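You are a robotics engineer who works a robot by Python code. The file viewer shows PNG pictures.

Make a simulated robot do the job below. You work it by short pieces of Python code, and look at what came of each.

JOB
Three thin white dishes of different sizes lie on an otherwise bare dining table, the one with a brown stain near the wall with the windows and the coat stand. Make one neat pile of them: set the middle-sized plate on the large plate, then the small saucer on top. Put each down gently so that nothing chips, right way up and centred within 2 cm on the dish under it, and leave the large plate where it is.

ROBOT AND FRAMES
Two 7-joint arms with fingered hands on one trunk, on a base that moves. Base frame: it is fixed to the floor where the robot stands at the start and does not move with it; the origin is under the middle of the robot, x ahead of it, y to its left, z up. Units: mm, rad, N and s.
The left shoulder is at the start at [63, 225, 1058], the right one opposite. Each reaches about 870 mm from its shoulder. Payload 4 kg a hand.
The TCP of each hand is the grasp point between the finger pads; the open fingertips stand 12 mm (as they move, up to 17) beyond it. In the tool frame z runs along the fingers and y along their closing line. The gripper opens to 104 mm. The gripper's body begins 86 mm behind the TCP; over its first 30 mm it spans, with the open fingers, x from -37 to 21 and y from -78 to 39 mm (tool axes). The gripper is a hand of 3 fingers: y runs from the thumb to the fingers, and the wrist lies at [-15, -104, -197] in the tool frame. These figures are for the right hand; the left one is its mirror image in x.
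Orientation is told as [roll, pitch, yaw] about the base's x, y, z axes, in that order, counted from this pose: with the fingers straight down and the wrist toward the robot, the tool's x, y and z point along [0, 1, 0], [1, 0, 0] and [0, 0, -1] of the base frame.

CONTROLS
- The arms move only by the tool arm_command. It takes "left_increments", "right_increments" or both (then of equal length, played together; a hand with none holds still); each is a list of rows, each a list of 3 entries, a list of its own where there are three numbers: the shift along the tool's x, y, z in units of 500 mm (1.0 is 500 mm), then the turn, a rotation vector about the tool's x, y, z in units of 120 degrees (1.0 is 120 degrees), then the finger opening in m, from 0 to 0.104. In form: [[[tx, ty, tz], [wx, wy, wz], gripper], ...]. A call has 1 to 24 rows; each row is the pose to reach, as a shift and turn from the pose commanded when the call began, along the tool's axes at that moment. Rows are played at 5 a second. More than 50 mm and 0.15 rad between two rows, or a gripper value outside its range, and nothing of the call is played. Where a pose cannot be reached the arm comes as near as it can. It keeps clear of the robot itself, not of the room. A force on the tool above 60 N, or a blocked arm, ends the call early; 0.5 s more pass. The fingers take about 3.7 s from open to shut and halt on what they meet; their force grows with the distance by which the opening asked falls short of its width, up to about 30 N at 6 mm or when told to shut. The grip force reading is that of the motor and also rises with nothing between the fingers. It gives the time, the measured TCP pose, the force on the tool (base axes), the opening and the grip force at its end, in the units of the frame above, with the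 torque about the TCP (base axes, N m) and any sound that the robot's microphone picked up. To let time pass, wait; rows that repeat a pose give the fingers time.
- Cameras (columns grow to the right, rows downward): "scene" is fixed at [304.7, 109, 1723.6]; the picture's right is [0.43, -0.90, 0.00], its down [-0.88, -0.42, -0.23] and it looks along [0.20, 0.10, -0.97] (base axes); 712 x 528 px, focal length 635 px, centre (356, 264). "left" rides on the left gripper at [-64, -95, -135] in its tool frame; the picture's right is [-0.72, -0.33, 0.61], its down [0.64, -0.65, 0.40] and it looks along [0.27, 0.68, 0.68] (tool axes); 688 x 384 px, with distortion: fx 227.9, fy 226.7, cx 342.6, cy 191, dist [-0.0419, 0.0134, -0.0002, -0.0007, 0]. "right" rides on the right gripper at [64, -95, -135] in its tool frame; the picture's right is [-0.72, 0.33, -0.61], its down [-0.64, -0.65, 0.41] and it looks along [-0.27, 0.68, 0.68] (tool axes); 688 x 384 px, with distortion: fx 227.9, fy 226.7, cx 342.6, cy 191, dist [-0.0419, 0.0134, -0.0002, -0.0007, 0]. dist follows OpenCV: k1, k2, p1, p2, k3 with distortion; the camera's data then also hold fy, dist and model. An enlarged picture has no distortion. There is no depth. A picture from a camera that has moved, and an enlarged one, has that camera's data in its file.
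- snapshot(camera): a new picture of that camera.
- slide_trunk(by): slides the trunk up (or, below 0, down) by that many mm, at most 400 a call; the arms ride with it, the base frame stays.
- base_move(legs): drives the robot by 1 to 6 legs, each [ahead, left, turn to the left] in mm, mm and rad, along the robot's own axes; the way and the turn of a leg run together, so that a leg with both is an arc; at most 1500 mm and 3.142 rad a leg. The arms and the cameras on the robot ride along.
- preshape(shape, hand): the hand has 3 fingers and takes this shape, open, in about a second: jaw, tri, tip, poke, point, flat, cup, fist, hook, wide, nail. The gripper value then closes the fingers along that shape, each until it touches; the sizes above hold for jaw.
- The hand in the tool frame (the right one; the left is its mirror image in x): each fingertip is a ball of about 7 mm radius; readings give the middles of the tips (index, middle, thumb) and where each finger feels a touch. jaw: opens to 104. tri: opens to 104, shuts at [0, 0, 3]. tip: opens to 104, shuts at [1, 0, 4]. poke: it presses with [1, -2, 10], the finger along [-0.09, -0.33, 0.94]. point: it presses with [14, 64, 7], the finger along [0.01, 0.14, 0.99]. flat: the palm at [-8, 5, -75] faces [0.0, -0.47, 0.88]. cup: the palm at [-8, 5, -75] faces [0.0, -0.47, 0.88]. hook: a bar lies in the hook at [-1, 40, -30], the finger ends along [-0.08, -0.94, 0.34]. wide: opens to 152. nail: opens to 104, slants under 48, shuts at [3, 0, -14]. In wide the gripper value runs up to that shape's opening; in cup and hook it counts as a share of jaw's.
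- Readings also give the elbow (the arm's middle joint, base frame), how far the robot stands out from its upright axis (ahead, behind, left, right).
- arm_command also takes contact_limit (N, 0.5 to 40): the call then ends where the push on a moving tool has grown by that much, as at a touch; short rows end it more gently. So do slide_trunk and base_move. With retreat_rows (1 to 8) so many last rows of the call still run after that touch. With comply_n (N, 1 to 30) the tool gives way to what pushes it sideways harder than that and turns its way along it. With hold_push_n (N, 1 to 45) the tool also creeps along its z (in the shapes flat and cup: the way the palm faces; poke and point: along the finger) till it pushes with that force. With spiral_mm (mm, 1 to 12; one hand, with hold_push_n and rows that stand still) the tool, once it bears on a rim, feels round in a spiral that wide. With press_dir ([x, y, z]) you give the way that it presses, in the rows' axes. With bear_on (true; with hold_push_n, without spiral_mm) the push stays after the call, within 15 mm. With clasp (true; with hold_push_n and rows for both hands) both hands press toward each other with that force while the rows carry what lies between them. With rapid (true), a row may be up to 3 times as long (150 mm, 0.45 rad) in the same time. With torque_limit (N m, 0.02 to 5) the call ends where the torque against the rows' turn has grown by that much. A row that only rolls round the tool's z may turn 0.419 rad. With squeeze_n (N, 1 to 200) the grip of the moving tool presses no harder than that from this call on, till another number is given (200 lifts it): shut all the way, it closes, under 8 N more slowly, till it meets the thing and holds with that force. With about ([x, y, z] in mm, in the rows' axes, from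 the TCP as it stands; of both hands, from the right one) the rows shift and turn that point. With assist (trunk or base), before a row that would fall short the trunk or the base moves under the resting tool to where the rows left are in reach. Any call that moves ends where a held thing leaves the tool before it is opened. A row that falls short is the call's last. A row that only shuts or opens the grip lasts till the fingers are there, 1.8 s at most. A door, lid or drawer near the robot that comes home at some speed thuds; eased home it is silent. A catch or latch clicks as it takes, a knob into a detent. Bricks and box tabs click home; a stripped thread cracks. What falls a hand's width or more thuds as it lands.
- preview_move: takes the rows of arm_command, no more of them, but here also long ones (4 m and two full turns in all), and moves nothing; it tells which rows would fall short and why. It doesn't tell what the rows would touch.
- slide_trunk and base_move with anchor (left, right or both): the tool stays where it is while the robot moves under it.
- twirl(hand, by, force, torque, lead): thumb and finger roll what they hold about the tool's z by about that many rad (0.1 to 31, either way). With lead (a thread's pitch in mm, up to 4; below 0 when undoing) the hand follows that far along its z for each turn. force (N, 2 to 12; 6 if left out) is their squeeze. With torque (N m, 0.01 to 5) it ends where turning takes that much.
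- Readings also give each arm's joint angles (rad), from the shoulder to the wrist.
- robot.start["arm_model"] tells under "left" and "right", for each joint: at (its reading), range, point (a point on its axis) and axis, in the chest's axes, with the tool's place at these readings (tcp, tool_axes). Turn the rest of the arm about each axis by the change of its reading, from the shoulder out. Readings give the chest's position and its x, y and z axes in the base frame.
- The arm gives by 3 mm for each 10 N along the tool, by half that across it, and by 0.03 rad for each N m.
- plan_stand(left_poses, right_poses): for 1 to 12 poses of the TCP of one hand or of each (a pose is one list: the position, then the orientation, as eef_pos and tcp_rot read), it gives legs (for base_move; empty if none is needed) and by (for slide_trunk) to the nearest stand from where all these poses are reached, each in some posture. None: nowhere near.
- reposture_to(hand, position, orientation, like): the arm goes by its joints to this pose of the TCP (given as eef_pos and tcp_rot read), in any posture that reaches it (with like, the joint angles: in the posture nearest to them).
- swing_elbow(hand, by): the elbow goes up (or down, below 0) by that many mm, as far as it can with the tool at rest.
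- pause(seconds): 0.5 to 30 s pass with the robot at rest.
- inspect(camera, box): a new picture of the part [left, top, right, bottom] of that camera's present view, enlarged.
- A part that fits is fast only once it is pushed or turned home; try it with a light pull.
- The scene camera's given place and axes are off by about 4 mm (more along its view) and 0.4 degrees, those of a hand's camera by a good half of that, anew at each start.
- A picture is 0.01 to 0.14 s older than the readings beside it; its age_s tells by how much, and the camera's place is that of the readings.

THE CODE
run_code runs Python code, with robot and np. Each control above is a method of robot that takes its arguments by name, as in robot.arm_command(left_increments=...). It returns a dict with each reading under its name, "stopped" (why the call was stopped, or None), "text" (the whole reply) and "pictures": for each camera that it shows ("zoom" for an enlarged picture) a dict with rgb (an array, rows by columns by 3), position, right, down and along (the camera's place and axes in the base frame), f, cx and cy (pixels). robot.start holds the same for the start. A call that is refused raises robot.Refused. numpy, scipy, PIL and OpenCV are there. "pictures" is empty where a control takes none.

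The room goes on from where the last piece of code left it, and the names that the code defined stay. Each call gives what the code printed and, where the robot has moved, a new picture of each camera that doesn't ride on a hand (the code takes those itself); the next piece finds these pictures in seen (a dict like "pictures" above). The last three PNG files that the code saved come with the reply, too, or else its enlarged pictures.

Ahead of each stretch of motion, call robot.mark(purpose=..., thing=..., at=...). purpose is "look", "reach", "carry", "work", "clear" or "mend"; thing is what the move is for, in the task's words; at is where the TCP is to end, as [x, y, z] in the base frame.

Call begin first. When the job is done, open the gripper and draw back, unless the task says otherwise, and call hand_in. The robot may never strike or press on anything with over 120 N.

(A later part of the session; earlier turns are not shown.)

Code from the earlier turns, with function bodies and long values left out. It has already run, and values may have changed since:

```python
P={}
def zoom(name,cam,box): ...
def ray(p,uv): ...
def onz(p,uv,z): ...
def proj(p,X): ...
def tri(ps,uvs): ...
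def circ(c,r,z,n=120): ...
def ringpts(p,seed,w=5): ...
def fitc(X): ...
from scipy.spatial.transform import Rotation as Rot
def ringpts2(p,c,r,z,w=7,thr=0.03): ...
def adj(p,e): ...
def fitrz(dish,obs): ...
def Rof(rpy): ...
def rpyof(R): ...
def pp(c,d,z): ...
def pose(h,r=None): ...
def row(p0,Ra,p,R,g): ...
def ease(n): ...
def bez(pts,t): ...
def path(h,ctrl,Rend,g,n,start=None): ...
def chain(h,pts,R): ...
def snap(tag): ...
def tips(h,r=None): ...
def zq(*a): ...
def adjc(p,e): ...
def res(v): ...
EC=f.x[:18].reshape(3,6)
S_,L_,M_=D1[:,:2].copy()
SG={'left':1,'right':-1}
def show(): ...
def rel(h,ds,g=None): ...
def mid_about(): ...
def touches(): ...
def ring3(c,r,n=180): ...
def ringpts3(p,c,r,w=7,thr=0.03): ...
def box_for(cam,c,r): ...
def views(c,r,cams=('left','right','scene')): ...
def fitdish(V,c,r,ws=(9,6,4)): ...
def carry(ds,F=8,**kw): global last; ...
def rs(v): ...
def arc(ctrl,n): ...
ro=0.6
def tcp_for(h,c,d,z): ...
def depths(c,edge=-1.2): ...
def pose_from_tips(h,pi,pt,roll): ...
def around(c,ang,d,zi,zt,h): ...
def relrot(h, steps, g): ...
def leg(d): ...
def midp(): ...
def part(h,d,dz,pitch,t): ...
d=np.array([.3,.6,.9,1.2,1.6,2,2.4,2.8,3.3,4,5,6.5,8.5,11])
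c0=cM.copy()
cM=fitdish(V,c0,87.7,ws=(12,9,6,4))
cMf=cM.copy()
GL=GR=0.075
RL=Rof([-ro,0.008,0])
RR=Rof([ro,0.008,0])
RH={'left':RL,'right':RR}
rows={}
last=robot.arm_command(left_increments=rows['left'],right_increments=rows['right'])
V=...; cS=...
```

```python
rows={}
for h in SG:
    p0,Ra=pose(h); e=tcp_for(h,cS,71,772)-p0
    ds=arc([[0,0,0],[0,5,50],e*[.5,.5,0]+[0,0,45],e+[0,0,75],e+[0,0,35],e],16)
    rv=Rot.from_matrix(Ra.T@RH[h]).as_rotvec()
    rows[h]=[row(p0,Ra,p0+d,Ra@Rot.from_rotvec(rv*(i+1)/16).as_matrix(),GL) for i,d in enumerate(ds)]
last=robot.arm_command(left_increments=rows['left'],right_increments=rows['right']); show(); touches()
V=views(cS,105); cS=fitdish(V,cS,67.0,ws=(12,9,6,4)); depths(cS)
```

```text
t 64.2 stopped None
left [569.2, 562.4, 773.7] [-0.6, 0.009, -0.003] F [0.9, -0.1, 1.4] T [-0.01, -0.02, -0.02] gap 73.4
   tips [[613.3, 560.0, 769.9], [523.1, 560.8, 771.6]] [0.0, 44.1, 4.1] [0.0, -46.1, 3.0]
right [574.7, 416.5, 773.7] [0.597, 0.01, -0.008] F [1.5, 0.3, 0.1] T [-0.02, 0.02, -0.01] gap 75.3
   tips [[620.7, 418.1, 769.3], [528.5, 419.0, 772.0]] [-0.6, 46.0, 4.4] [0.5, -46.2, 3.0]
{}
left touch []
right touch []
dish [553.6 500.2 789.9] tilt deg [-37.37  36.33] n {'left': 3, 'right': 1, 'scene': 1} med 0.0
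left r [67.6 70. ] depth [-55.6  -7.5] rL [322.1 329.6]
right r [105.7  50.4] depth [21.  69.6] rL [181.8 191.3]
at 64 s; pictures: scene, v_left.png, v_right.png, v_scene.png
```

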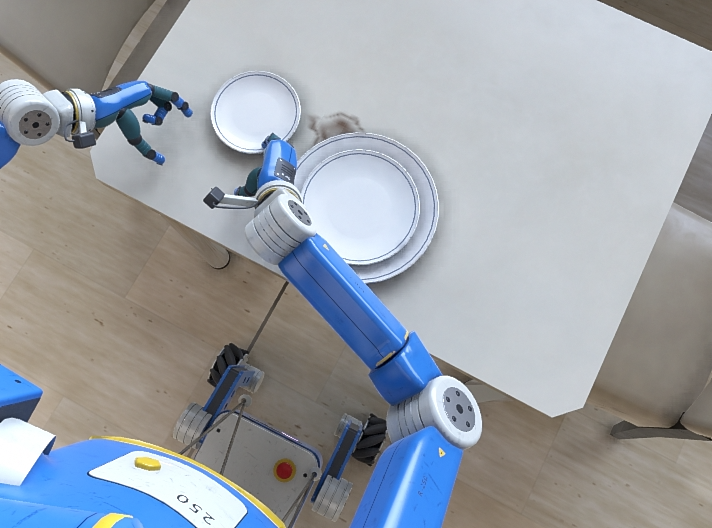

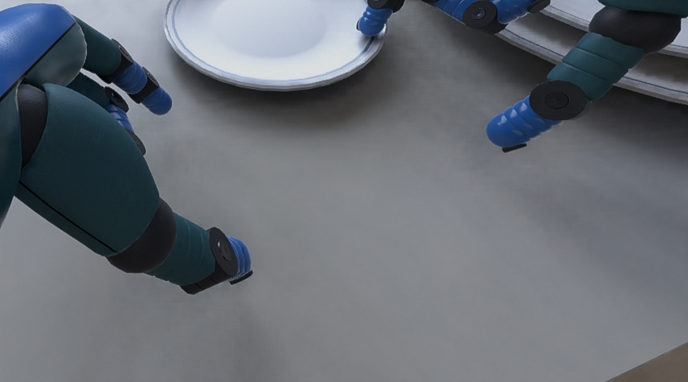

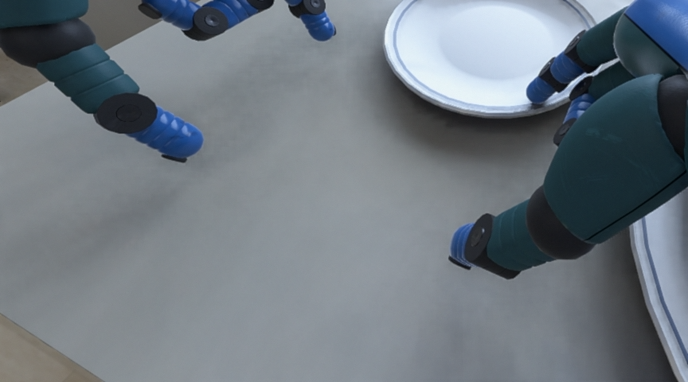

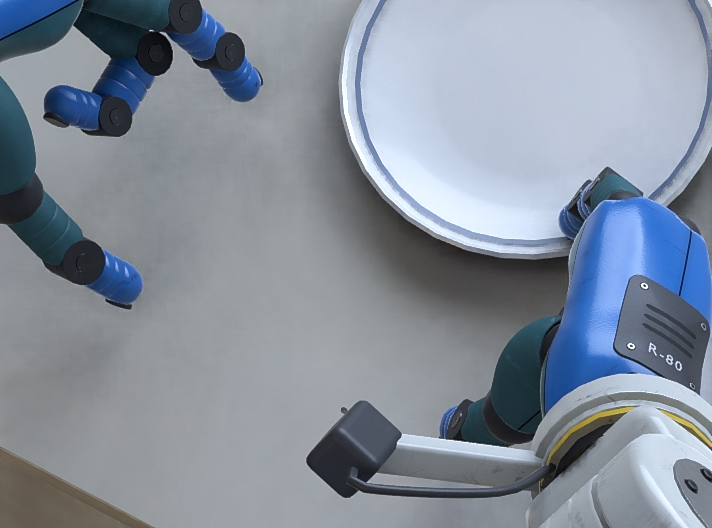

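```python
print(last['text'])
c0=np.r_[onz(adjc(P['scene'],EC[0]),[(255,112)],765.3)[0],0,0]
V=views([*L_,774,0,0],135); cM=fitdish(V,cMf,87.7); cL=fitdish(V,[*L_,771,0,0],117.8,ws=(7,5,4))
V=views(c0,105); cS=fitdish(V,c0,67.0,ws=(12,9,6,4)); depths(cS)
```

```text
time: 64.2
left_eef_pos: [569.2, 562.4, 773.7]
left_tcp_rot: [-0.6, 0.009, -0.003]
left_ft_force: [0.9, -0.1, 1.4]
left_torque: [-0.01, -0.02, -0.02]
left_finger_gap: 73.4
left_finger_force: 0.1
left_shape: tip
left_fingertips: [[0.0, 44.1, 4.1], [8.1, -4.3, -48.0], [0.0, -46.1, 3.0]]
left_joint angles: [0.187, 1.218, -0.326, 1.765, 1.545, -0.716, 0.396]
left_elbow: [155.7, 768.7, 961.2]
right_eef_pos: [574.7, 416.5, 773.7]
right_tcp_rot: [0.597, 0.01, -0.008]
right_ft_force: [1.5, 0.3, 0.1]
right_torque: [-0.02, 0.02, -0.01]
right_finger_gap: 75.3
right_finger_force: 0.0
right_shape: tip
right_fingertips: [[-0.6, 46.0, 4.4], [-8.7, -4.2, -47.6], [0.5, -46.2, 3.0]]
right_joint angles: [0.794, 0.227, -0.908, 1.646, 0.337, -1.134, 1.463]
right_elbow: [335.2, 8.1, 864.1]
left joints allow a turn about the tool's z of: [2.793, -2.967]
right joints allow a turn about the tool's z of: [1.571, -2.618]
trunk travel left (down, up): [-487.0, 453.0]
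robot x, y, heading: [12.3, 251.2, -0.006]
stands out: [618.0, 313.0, 594.0, 305.0]
chest position: [16.1, 252.3, 1072.1]
chest axes: [[1.0, -0.0046, -0.0023], [0.0046, 1.0, -0.0019], [0.0024, 0.0019, 1.0]]
dish [589.9 238.2 778. ] tilt deg [-0.22 -0.34] n {'left': 30, 'right': 16, 'scene': 141} med 0.09
dish [591.9 238.7 771.7] tilt deg [-0.05  0.02] n {'left': 20, 'right': 14, 'scene': 120} med 0.12
dish [665.1 462.4 765.6] tilt deg [-0.28 -0.11] n {'left': 141, 'right': 143, 'scene': 89} med 0.22
left r [110.4 172.8] depth [-6.1 -8. ] rL [322.1 329.6]
right r [ 62.8 143.4] depth [-4.7 -7.6] rL [181.8 191.3]
at 64 s; pictures: v_left.png, v_right.png, v_scene.png
```

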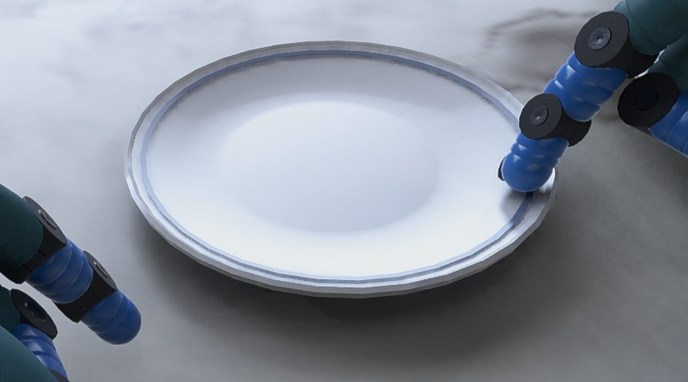

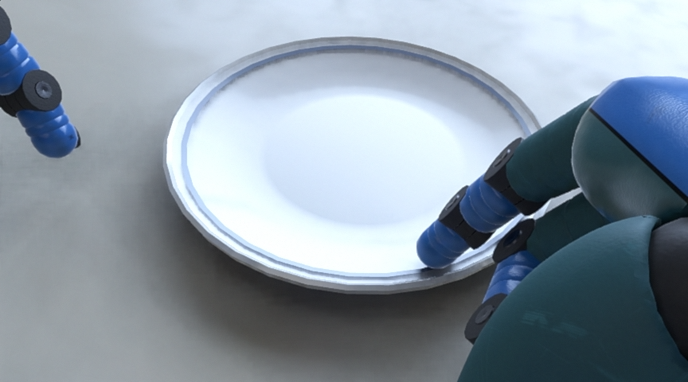

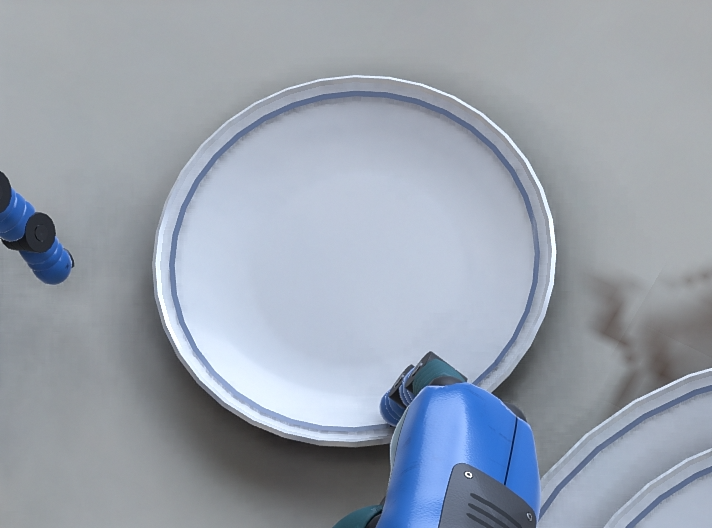

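```python
robot.mark(purpose='reach',thing='small saucer',at=tcp_for('right',cS,62,758.5).tolist())
last=robot.arm_command(left_increments=rel('left',[[0,0,5],[1,0,15],[2.5,0,22]],GL),right_increments=rel('right',[[0,0,5],[-1,0,15],[-2.5,0,22]],GR)); show()
if not last['stopped']:
    last=robot.base_move(legs=leg(cS[:2]+[0.6,0]-midp()[:2])); show(); print(last['robot x, y, heading'])
V=views(cS,105); cS2=fitdish(V,cS,67.0,ws=(12,9,6,4)); depths(cS2)
```

```text
t 65.7 stopped None
left [572.9, 562.7, 795.5] [-0.6, 0.009, -0.003] F [0.2, -0.5, -0.7] T [0.0, 0.02, 0.05] gap 73.4
   tips [[617.0, 560.3, 791.7], [526.8, 561.1, 793.4]] [0.0, 44.1, 4.1] [0.0, -46.1, 3.0]
right [570.4, 417.8, 797.7] [0.599, 0.01, -0.008] F [-1.3, 0.3, 0.4] T [0.03, 0.02, 0.03] gap 75.3
   tips [[616.4, 419.4, 793.3], [524.2, 420.3, 796.0]] [-0.6, 46.0, 4.4] [0.5, -46.2, 3.0]
{}
t 67.5 stopped None
left [664.8, 537.3, 796.3] [-0.6, 0.009, 0.002] F [-0.2, -0.2, -0.3] T [0.01, 0.03, 0.01] gap 73.4
   tips [[708.9, 535.1, 792.5], [618.7, 535.5, 794.2]] [0.0, 44.1, 4.1] [0.0, -46.1, 3.0]
right [663.6, 390.5, 798.3] [0.6, 0.008, -0.004] F [-0.5, 0.2, 1.1] T [0.04, -0.01, 0.02] gap 75.3
   tips [[709.6, 392.3, 794.0], [617.4, 392.8, 796.5]] [-0.6, 46.0, 4.4] [0.5, -46.2, 3.0]
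{}
[106.2, 226.7, 0.0]
dish [666.1 463.  765.7] tilt deg [0.4  0.11] n {'left': 175, 'right': 175, 'scene': 145} med 0.11
left r [83.9 86.8] depth [-27.6 -29.2] rL [318.7 298.1]
right r [82.8 85.3] depth [-30.1 -32.4] rL [193.5 156.3]
at 67 s; pictures: scene, v_left.png, v_right.png, v_scene.png
```

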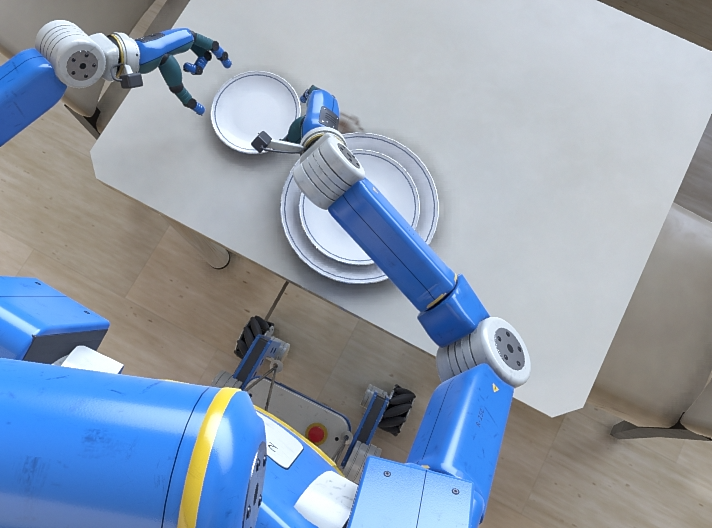

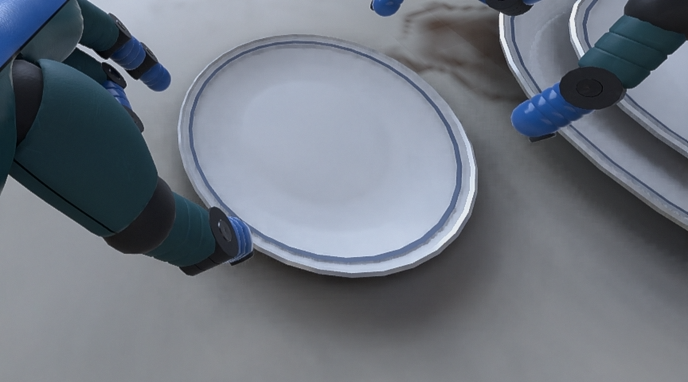

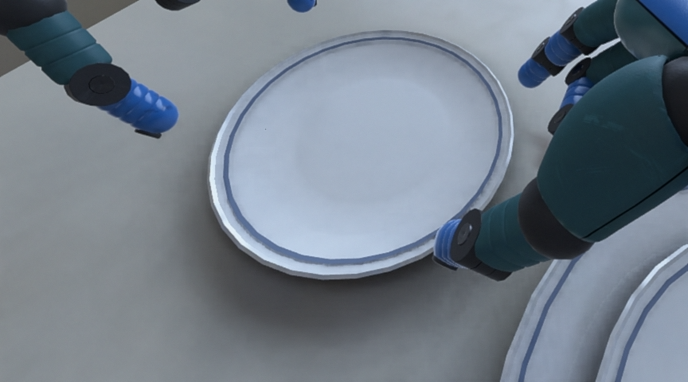

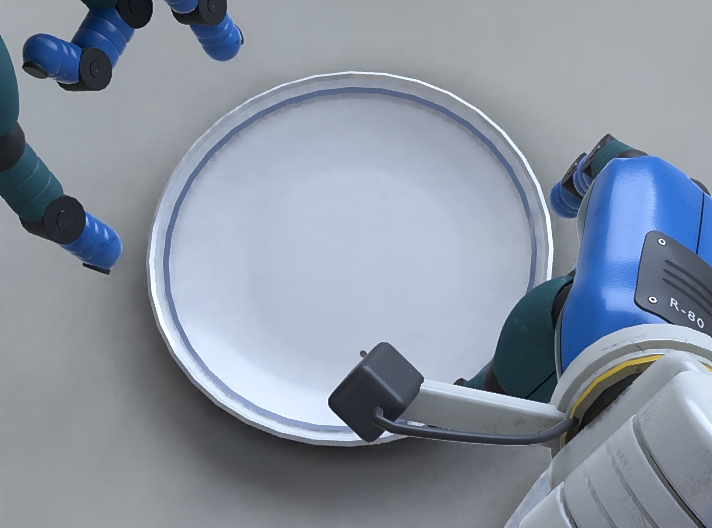

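```python
cS=cS2; MT=np.array([0,-0.6,3.6])
rows={h:path(h,[tcp_for(h,cS,72,766),tcp_for(h,cS,69,759.8)],RH[h],GL,6) for h in SG}
last=robot.arm_command(left_increments=rows['left'],right_increments=rows['right'],contact_limit=5); show(); touches()
V=views(cS,105); cS=fitdish(V,cS,67.0,ws=(12,9,6,4)); depths(cS)
```

```text
t 69.4 stopped None
left [667.6, 533.1, 760.3] [-0.6, 0.009, 0.002] F [0.1, 0.5, 0.0] T [0.0, -0.02, -0.02] gap 73.3
   tips [[711.7, 530.9, 756.5], [621.5, 531.3, 758.2]] [0.0, 44.1, 4.1] [0.0, -46.1, 3.0]
right [666.2, 392.7, 761.7] [0.598, 0.008, -0.004] F [0.8, -0.2, 0.6] T [0.05, 0.0, -0.01] gap 75.3
   tips [[712.2, 394.5, 757.4], [620.0, 395.0, 759.9]] [-0.6, 46.0, 4.4] [0.5, -46.2, 3.0]
{'left_touch': [[4.1, 47.6, 9.6], None, None]}
left touch [[715.1, 531.2, 749.6], None, None]
right touch []
dish [666.  462.8 766.6] tilt deg [-0.01  0.2 ] n {'left': 180, 'right': 175, 'scene': 168} med 0.2
left r [82.  81.7] depth [8.7 7.3] rL [315.8 294.2]
right r [82.5 82. ] depth [7.9 5.7] rL [196.8 158.9]
at 69 s; pictures: scene, v_left.png, v_right.png, v_scene.png
```

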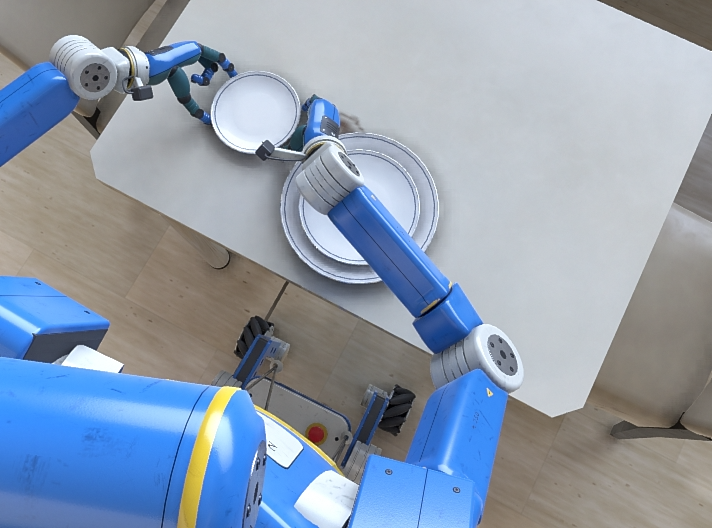

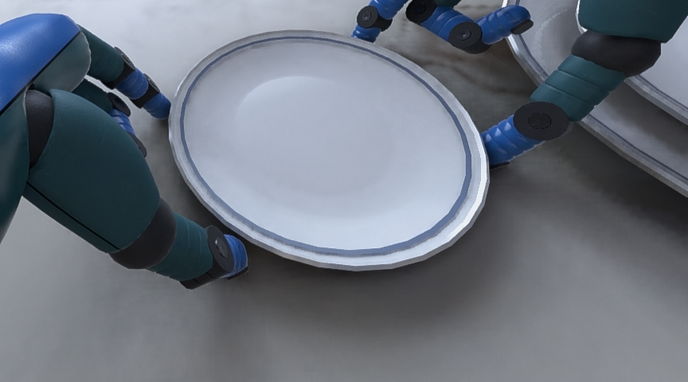

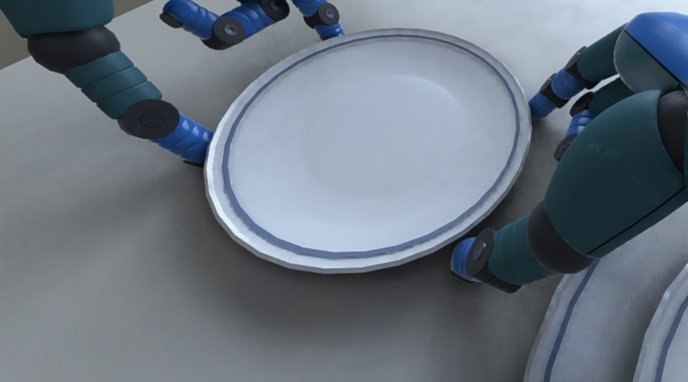

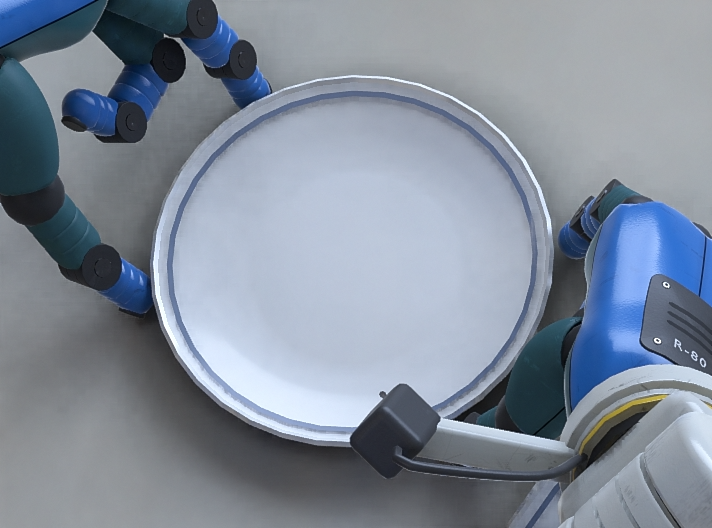

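```python
d=[2.5,5,7.5,9.3,10.7,12]
last=robot.arm_command(left_increments=rel('left',[[0,-a,1.0] for a in d],GL),right_increments=rel('right',[[0,a,-0.2] for a in d],GR)); show(); touches()
V=views(cS,105); cS=fitdish(V,cS,67.0,ws=(12,9,6,4)); depths(cS)
```

```text
t 71.1 stopped None
left [668.4, 523.9, 762.5] [-0.598, 0.012, 0.0] F [-0.4, 7.2, 0.8] T [-0.02, -0.04, -0.14] gap 79.7
   tips [[713.4, 522.5, 758.7], [623.2, 524.3, 759.4]] [0.7, 45.0, 3.5] [2.4, -45.2, 2.8]
right [668.4, 401.3, 762.9] [0.597, 0.009, -0.006] F [0.1, -7.4, 0.8] T [0.04, 0.09, 0.06] gap 76.9
   tips [[713.6, 403.0, 758.6], [622.6, 401.4, 758.9]] [-0.6, 45.2, 4.3] [-2.6, -45.8, 3.6]
{'left_touch': [[-5.3, 42.9, 1.6], None, [-3.0, -44.9, 1.4]], 'right_touch': [[4.3, 43.9, 0.6], None, [0.3, -47.5, 4.0]]}
left touch [[711.3, 518.6, 763.6], None, [623.5, 520.6, 763.6]]
right touch [[712.3, 404.9, 764.4], None, [620.9, 404.1, 760.2]]
dish [666.9 462.3 766.4] tilt deg [-1.1 -0.2] n {'left': 141, 'right': 180, 'scene': 148} med 0.26
left r [76.1 76. ] depth [5.6 4.5] rL [308.8 287.4]
right r [75.4 75.2] depth [7.9 7.4] rL [204.4 165.7]
at 71 s; pictures: scene, v_left.png, v_right.png, v_scene.png
```

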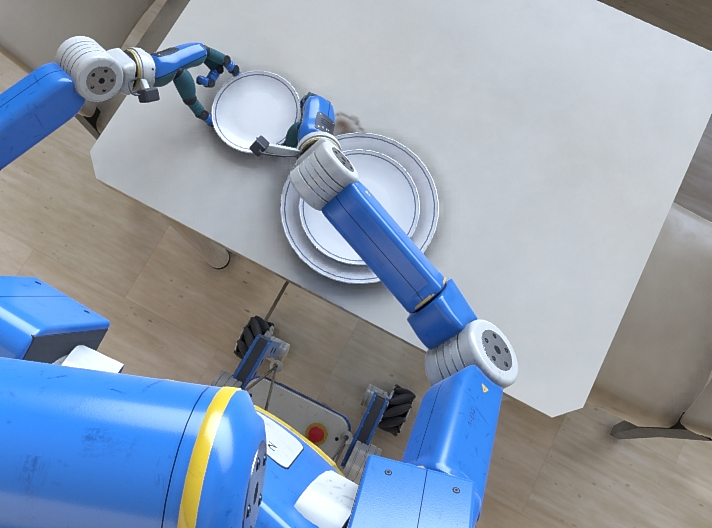

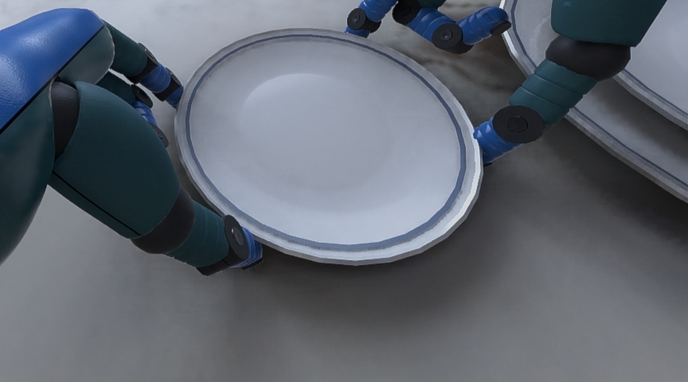

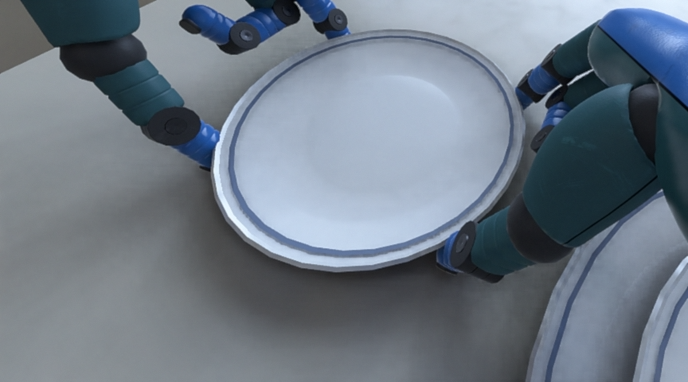

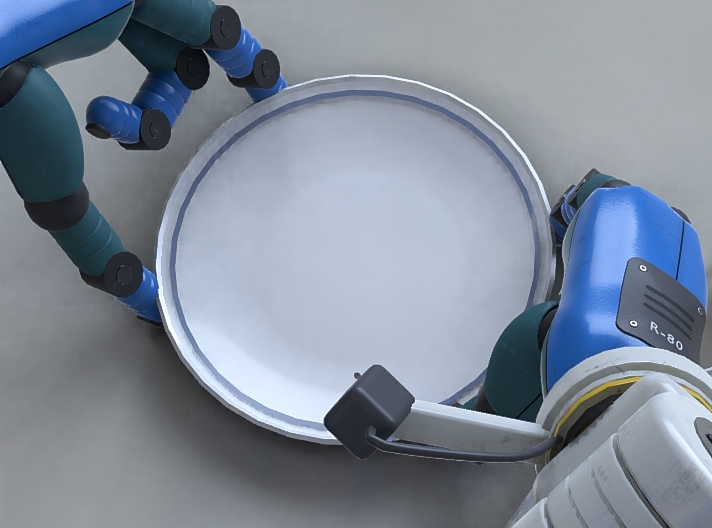

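```python
robot.mark(purpose='carry',thing='small saucer',at=[591,177,787])
last=robot.arm_command(left_increments=rel('left',[[0,-0.6,1],[0,-1.2,2.5],[0,-1.5,4.5]],GL),right_increments=rel('right',[[0,0.6,1],[0,1.2,2.3],[0,1.5,4]],GR)); show(); touches()
V=views(cS,105); cS=fitdish(V,cS+[0,0,4,0,0],67.0,ws=(12,9,6,4)); depths(cS)
```

```text
t 72.2 stopped None
left [668.9, 523.1, 767.5] [-0.595, 0.011, 0.004] F [-0.1, 7.8, -1.1] T [-0.01, -0.05, -0.04] gap 78.4
   tips [[713.9, 521.9, 763.7], [621.8, 525.0, 763.3]] [0.7, 45.0, 3.5] [4.4, -47.0, 2.7]
right [669.0, 401.8, 765.3] [0.595, 0.01, -0.008] F [0.3, -8.0, -1.3] T [-0.01, -0.02, 0.01] gap 75.2
   tips [[714.2, 403.4, 761.0], [622.6, 401.0, 761.1]] [-0.6, 45.2, 4.3] [-3.6, -46.3, 3.2]
{'left_touch': [[-3.8, 42.7, 0.9], None, [-2.0, -45.8, 1.4]], 'right_touch': [[4.4, 43.5, 0.2], None, [3.0, -44.6, 0.2]]}
left touch [[711.6, 519.6, 768.4], None, [623.1, 520.5, 768.0]]
right touch [[712.5, 405.2, 767.2], None, [624.4, 404.8, 767.3]]
dish [667.1 462.6 769.4] tilt deg [ 0.48 -0.2 ] n {'left': 156, 'right': 145, 'scene': 145} med 0.3
left r [75.5 77.1] depth [5.1 5.2] rL [308.4 288. ]
right r [75.7 76.1] depth [6.9 6.4] rL [205.1 165.3]
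at 72 s; pictures: scene, v_left.png, v_right.png, v_scene.png
```

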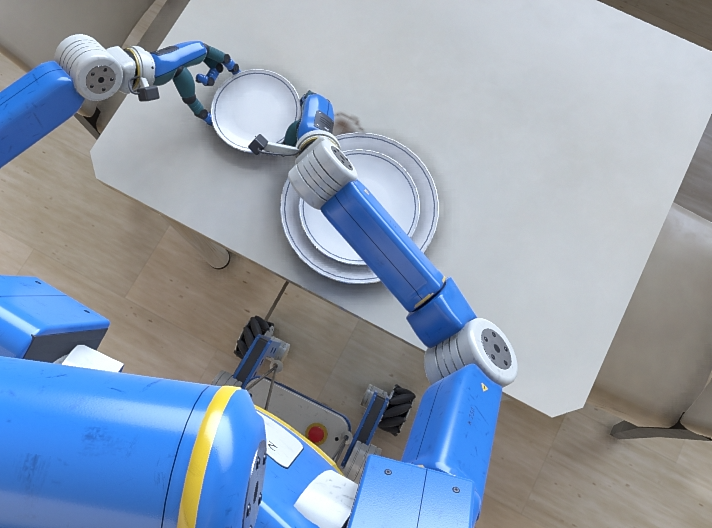

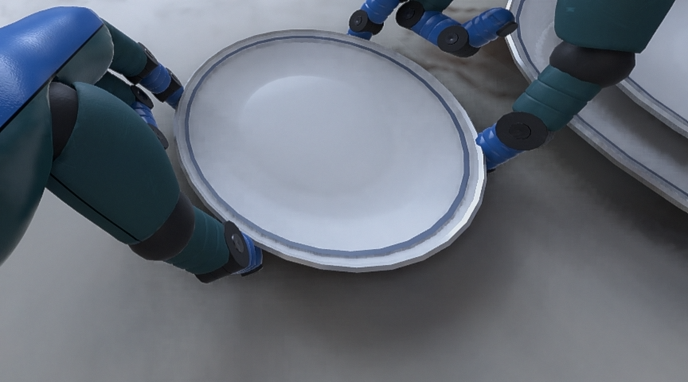

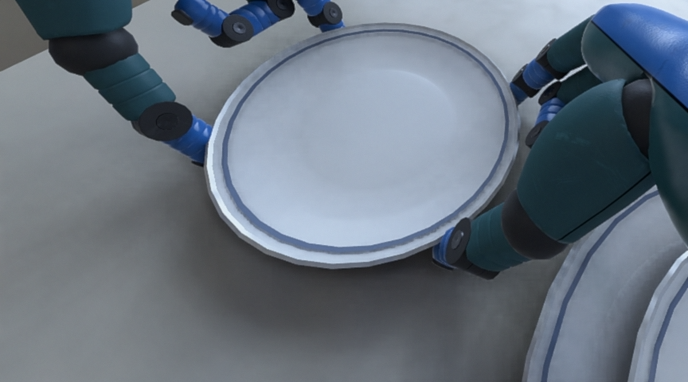

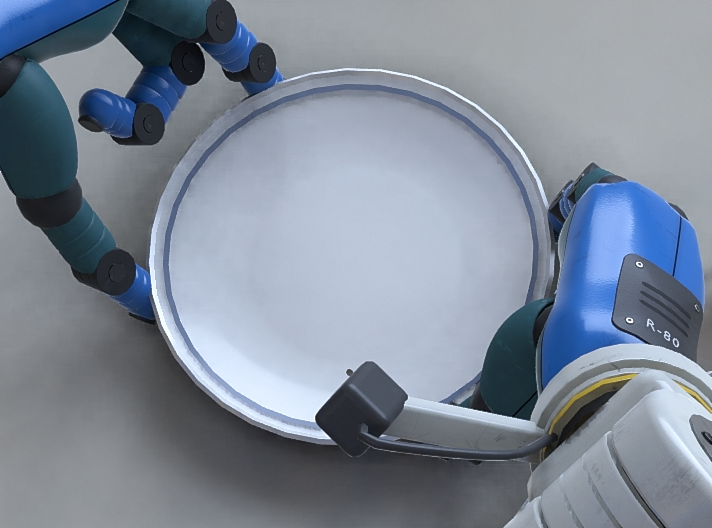

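```python
m0=midp()
last=robot.slide_trunk(by=37); show(); touches()
c0=cS.copy(); c0[:3]+=midp()-m0
V=views(c0,105); cS=fitdish(V,c0,67.0,ws=(12,9,6,4)); depths(cS)
```

```text
t 73.3 stopped None
left [669.5, 521.5, 804.5] [-0.595, 0.011, 0.004] F [-0.5, 7.7, -0.5] T [-0.02, 0.01, -0.04] gap 78.5
   tips [[714.5, 520.3, 800.7], [622.4, 523.4, 800.3]] [0.7, 45.0, 3.5] [4.4, -47.0, 2.7]
right [668.1, 401.9, 802.4] [0.595, 0.01, -0.008] F [1.0, -8.2, -0.4] T [0.06, 0.02, 0.0] gap 75.2
   tips [[713.3, 403.5, 798.1], [621.7, 401.1, 798.2]] [-0.6, 45.2, 4.3] [-3.6, -46.3, 3.2]
{'left_touch': [[-3.4, 43.4, 0.7], None, [-1.6, -45.4, 0.6]], 'right_touch': [[4.5, 43.5, -0.3], None, [2.1, -44.0, -0.8]]}
left touch [[712.9, 518.5, 805.3], None, [624.1, 519.7, 805.4]]
right touch [[711.7, 405.1, 804.7], None, [624.1, 403.5, 804.7]]
dish [666.7 461.4 807.1] tilt deg [0.52 0.05] n {'left': 180, 'right': 124, 'scene': 139} med 0.28
left r [75.8 76.1] depth [5.7 6.2] rL [307.2 286.5]
right r [74.4 75.3] depth [7.3 7.2] rL [204.7 165.2]
at 73 s; pictures: scene, v_left.png, v_right.png, v_scene.png
```

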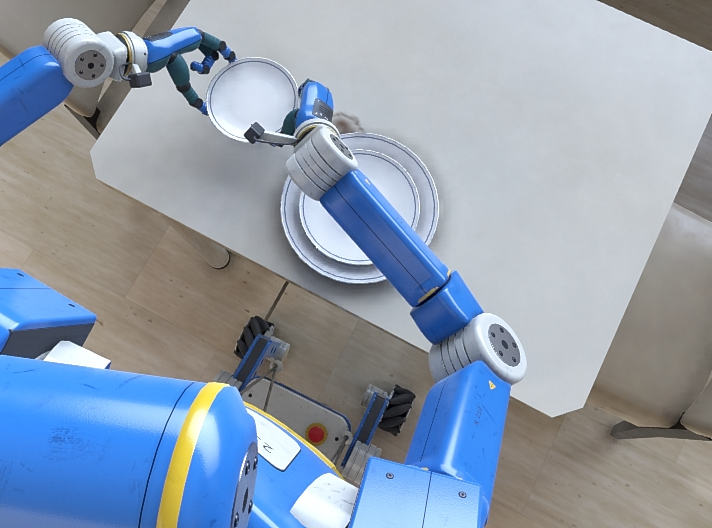

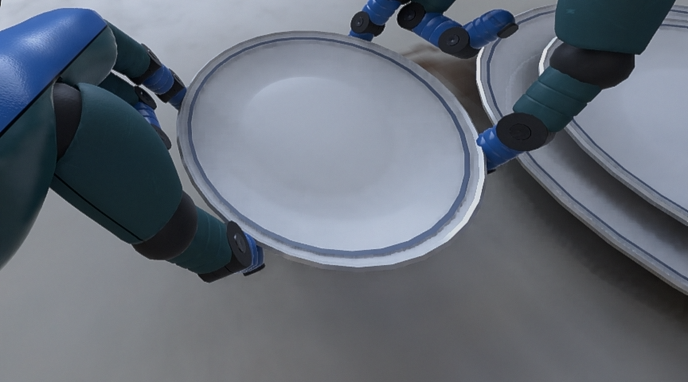

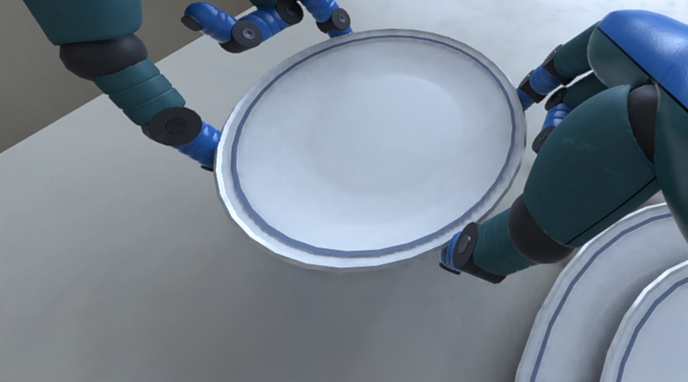

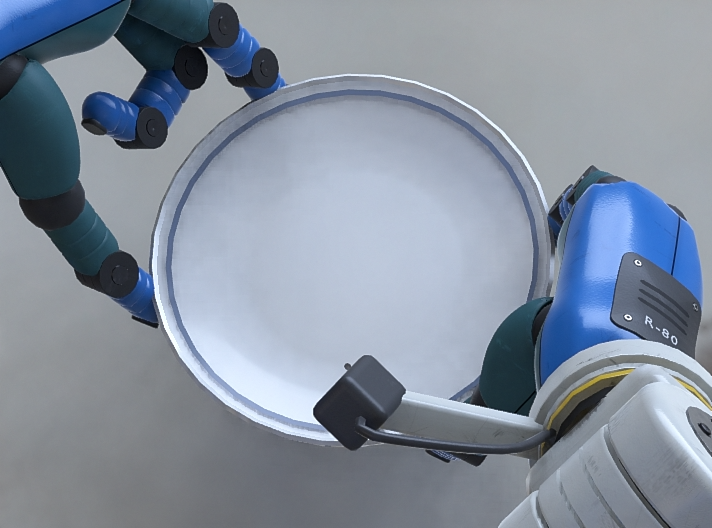

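```python
m0=midp(); tgt=np.array([591.0,238.3])
last=robot.base_move(legs=leg(tgt-cS[:2]),contact_limit=30); show(); touches(); print(last['robot x, y, heading'])
c0=cS.copy(); c0[:3]+=midp()-m0
V=views(c0,130); cS=fitdish(V,c0,67.0,ws=(9,6,4)); depths(cS)
cM=fitdish(V,cMf,87.7,ws=(5,4))
```

```text
t 78.7 stopped None
left [594.5, 293.8, 804.3] [-0.595, 0.011, 0.004] F [-1.1, 8.3, -0.2] T [0.0, 0.03, -0.04] gap 78.5
   tips [[639.5, 292.6, 800.5], [547.4, 295.7, 800.1]] [0.7, 45.0, 3.5] [4.4, -47.0, 2.7]
right [594.3, 174.5, 802.1] [0.594, 0.008, -0.004] F [0.5, -7.8, -1.0] T [0.03, -0.02, 0.0] gap 75.2
   tips [[639.5, 176.2, 797.8], [548.0, 173.5, 797.8]] [-0.6, 45.2, 4.3] [-3.6, -46.3, 3.2]
{'left_touch': [[-4.6, 43.1, 1.1], None, [-2.0, -44.8, 0.6]], 'right_touch': [[3.8, 43.7, -0.3], None, [1.4, -45.2, 0.3]]}
left touch [[637.6, 289.5, 805.5], None, [549.7, 291.6, 805.4]]
right touch [[638.0, 177.3, 804.1], None, [549.1, 176.0, 803.0]]
[33.5, -2.9, -0.001]
dish [592.7 233.5 806.2] tilt deg [0.72 0.18] n {'left': 180, 'right': 180, 'scene': 180} med 0.23
left r [75.3 76.9] depth [5.1 5.8] rL [71.9 72.5]
right r [74.  74.9] depth [6.3 6.6] rL [78.3 78.6]
dish [589.5 237.7 779. ] tilt deg [-0.04 -0.96] n {'left': 75, 'right': 78, 'scene': 110} med 0.32
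at 79 s; pictures: scene, v_left.png, v_right.png, v_scene.png
```

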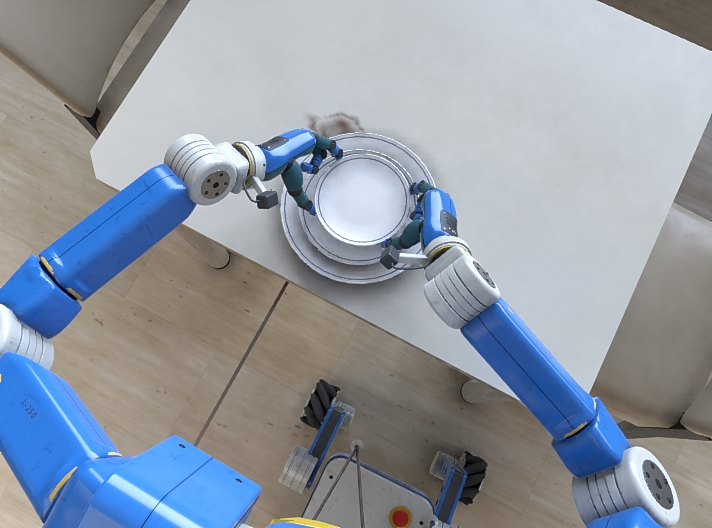

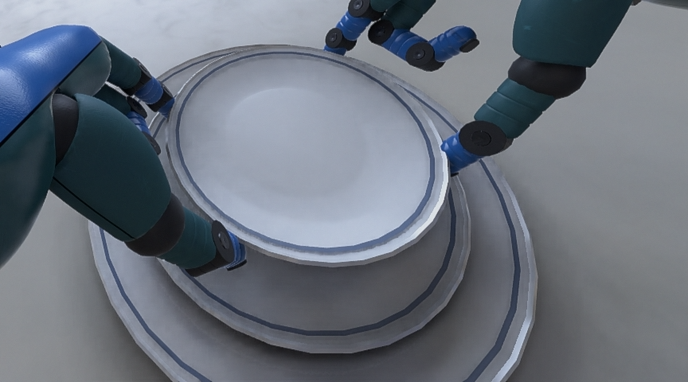

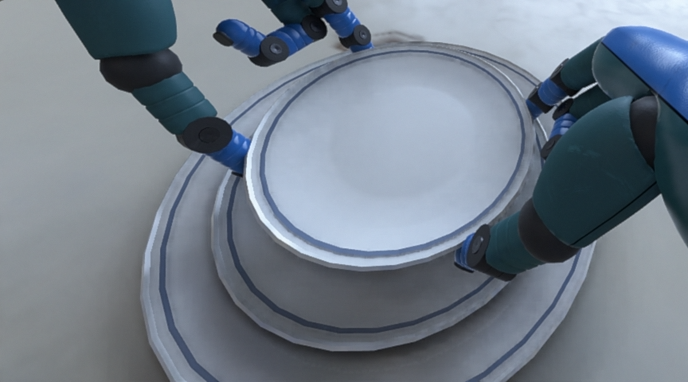

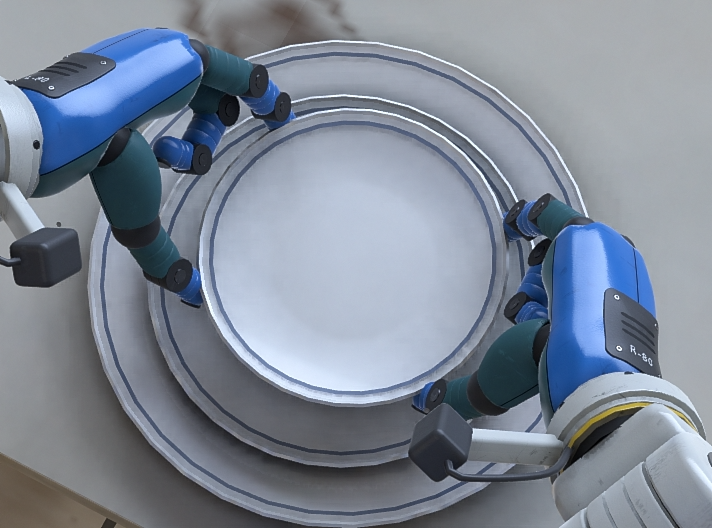

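```python
t=ease(10); m0=midp()
last=robot.arm_command(left_increments=relrot('left',[(np.array([-2,4.3,-14.5])*a,[0,0.008*a,0]) for a in t],GL),right_increments=relrot('right',[(np.array([-2,4.3,-12.5])*a,[0,0.008*a,0]) for a in t],GR)); show(); touches()
c0=cS.copy(); c0[:3]+=midp()-m0
V=views(c0,120); cS=fitdish(V,c0,67.0,ws=(9,6,4)); depths(cS)
```

```text
t 81.1 stopped None
left [592.2, 299.3, 790.4] [-0.597, 0.021, 0.004] F [0.8, 8.3, -0.4] T [-0.01, 0.06, 0.01] gap 78.5
   tips [[637.1, 298.1, 786.2], [545.1, 301.2, 786.7]] [0.7, 45.0, 3.5] [4.4, -47.0, 2.7]
right [593.5, 181.0, 790.5] [0.595, 0.014, 0.002] F [0.0, -7.8, 0.1] T [0.02, 0.01, 0.03] gap 75.1
   tips [[638.6, 183.0, 786.0], [547.1, 179.7, 786.5]] [-0.6, 45.2, 4.3] [-3.6, -46.3, 3.2]
{'left_touch': [[-3.3, 43.7, -0.5], None, [-1.4, -46.2, 0.1]], 'right_touch': [[4.1, 44.3, 0.4], None, [2.0, -45.4, -0.3]]}
left touch [[635.9, 297.0, 791.8], None, [546.0, 297.9, 792.1]]
right touch [[637.8, 184.7, 791.8], None, [548.1, 182.4, 792.5]]
dish [591.1 239.  794.2] tilt deg [-0.73  0.18] n {'left': 180, 'right': 180, 'scene': 180} med 0.18
left r [75.  77.4] depth [5.9 5.6] rL [74.7 78.3]
right r [73.4 73.7] depth [7.5 7.4] rL [72.5 74. ]
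at 81 s; pictures: scene, v_left.png, v_right.png, v_scene.png
```

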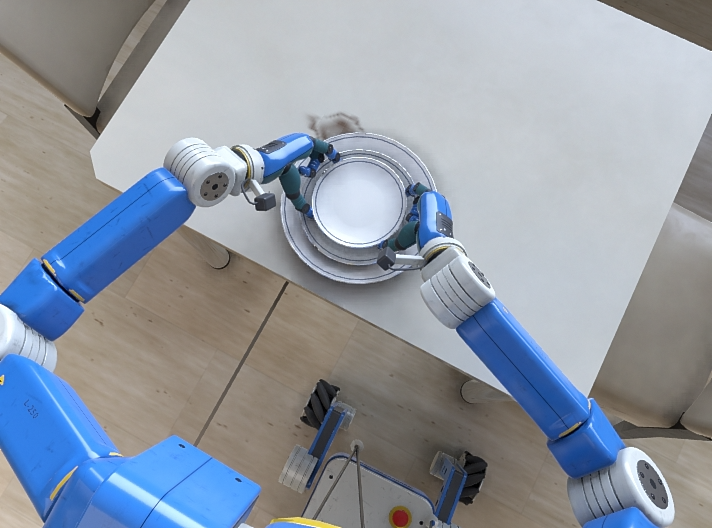

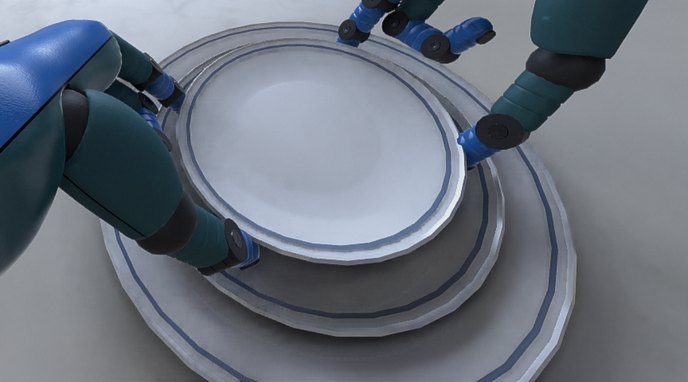

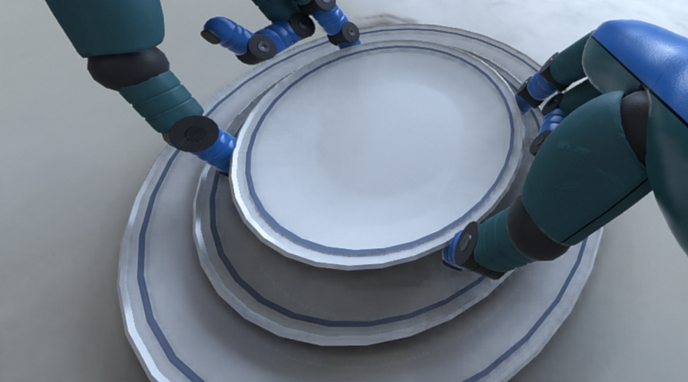

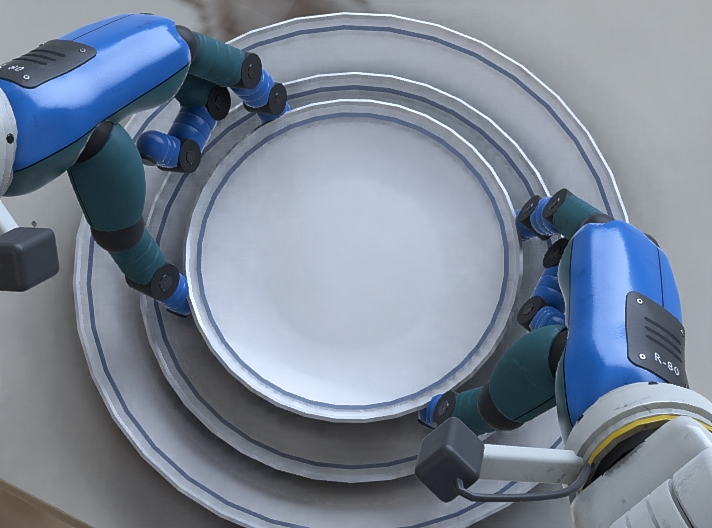

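```python
t=np.arange(1,9)/8
last=robot.arm_command(left_increments=rel('left',[[0,2.3*a,-4*min(1,1.3*a)] for a in t],GL),right_increments=rel('right',[[0,-2.7*a,-4.3*min(1,1.3*a)] for a in t],GR)); show(); touches()
c0=cS+[0,0,-4,0,0]
V=views(c0,120); cS=fitdish(V,c0,67.0,ws=(9,6,4)); depths(cS)
```

```text
t 83.2 stopped None
left [592.6, 299.8, 786.5] [-0.6, 0.016, 0.001] F [-0.4, 5.7, 0.5] T [-0.03, -0.02, -0.04] gap 78.6
   tips [[638.0, 297.7, 782.5], [544.3, 300.7, 783.3]] [0.1, 45.5, 3.9] [3.0, -48.2, 2.7]
right [592.1, 177.9, 787.2] [0.595, 0.016, 0.002] F [-0.8, -4.3, -1.4] T [0.02, 0.01, 0.02] gap 74.1
   tips [[637.2, 179.9, 782.6], [545.9, 177.0, 784.6]] [-0.6, 45.2, 4.3] [-2.5, -46.2, 2.3]
{'left_touch': [[0.0, 46.1, 5.0], None, [-2.8, -45.9, -0.1]], 'right_touch': [[5.1, 43.2, -0.3], None, [0.8, -46.3, 2.4]]}
left touch [[638.6, 297.0, 781.6], None, [546.7, 297.5, 788.9]]
right touch [[635.3, 182.0, 789.6], None, [545.8, 179.8, 786.4]]
dish [590.7 238.  791.5] tilt deg [-0.4   0.66] n {'left': 180, 'right': 175, 'scene': 180} med 0.26
left r [76.3 77.9] depth [6.9 7.1] rL [74.9 78.3]
right r [74.5 75.6] depth [7.6 6.7] rL [74.  76.9]
at 83 s; pictures: scene, v_left.png, v_right.png, v_scene.png
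```

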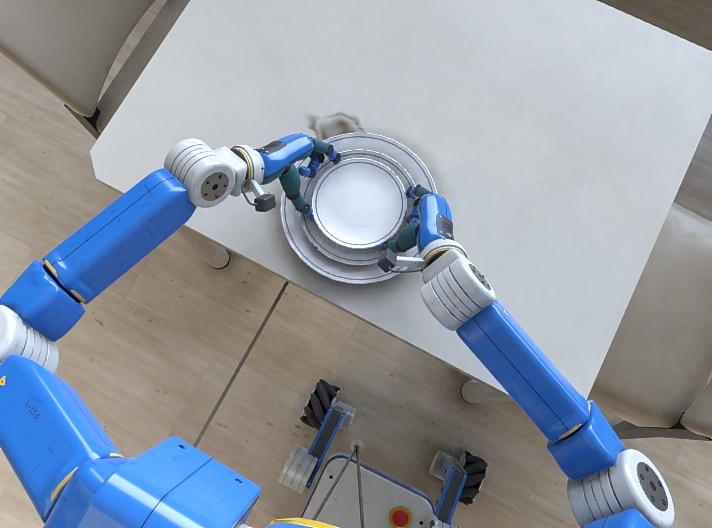

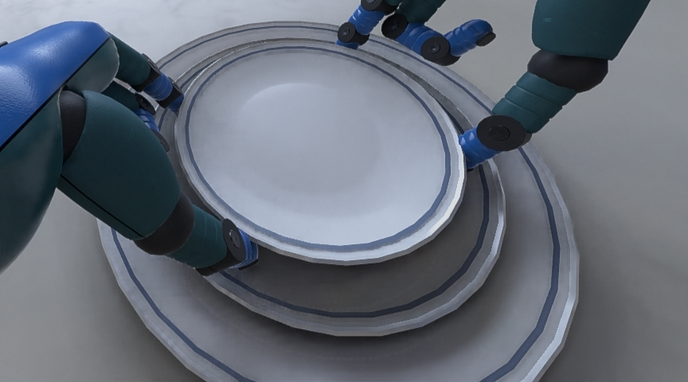

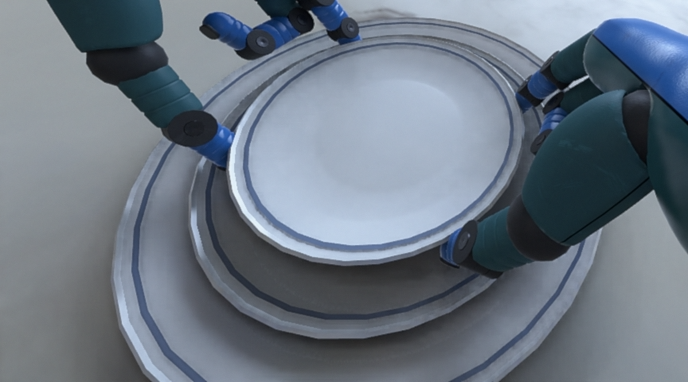

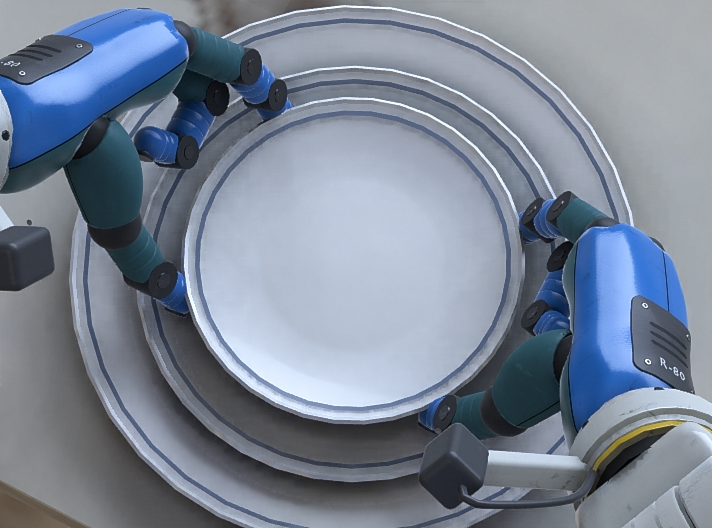

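```python
d=np.r_[0.5,1,1.5,np.arange(1.8,5.41,0.2)]
last=robot.arm_command(left_increments=rel('left',[[0,a,-0.3+0.15*max(0,a-2.5)] for a in d],GL),right_increments=rel('right',[[0,-a,-0.6+0.15*max(0,a-2.5)] for a in d],GR)); show(); touches()
c0=cS+[0,0,-4,0,0]
V=views(c0,120); cS=fitdish(V,c0,67.0,ws=(12,9,6,4)); depths(cS)
```

```text
t 87.7 stopped None
left [594.4, 301.3, 786.6] [-0.6, 0.013, -0.001] F [-1.3, -0.9, 0.5] T [-0.01, -0.05, -0.02] gap 77.6
   tips [[637.4, 297.5, 782.5], [547.9, 300.8, 784.1]] [-1.1, 43.1, 5.1] [1.3, -46.5, 2.9]
right [590.3, 173.9, 785.9] [0.597, 0.014, 0.001] F [0.0, 0.6, 0.8] T [-0.02, 0.02, -0.03] gap 73.4
   tips [[634.1, 175.8, 782.1], [545.7, 175.3, 783.9]] [-0.3, 43.9, 3.7] [-0.3, -44.6, 3.0]
{'left_touch': [[3.3, 48.1, 9.6], None, [-6.0, -45.0, 2.5]], 'right_touch': [[-1.2, 45.9, 7.5], None, [-3.2, -47.4, 8.5]]}
left touch [[642.4, 298.6, 776.2], None, [549.4, 295.0, 788.5]]
right touch [[636.1, 177.2, 778.4], None, [542.8, 176.0, 777.7]]
dish [590.4 237.8 790.9] tilt deg [-0.04  1.48] n {'left': 180, 'right': 180, 'scene': 180} med 0.22
left r [76.1 75.9] depth [6.  6.7] rL [74.4 76.3]
right r [76.  76.8] depth [6.6 7. ] rL [75.6 78.4]
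at 88 s; pictures: scene, v_left.png, v_right.png, v_scene.png
```

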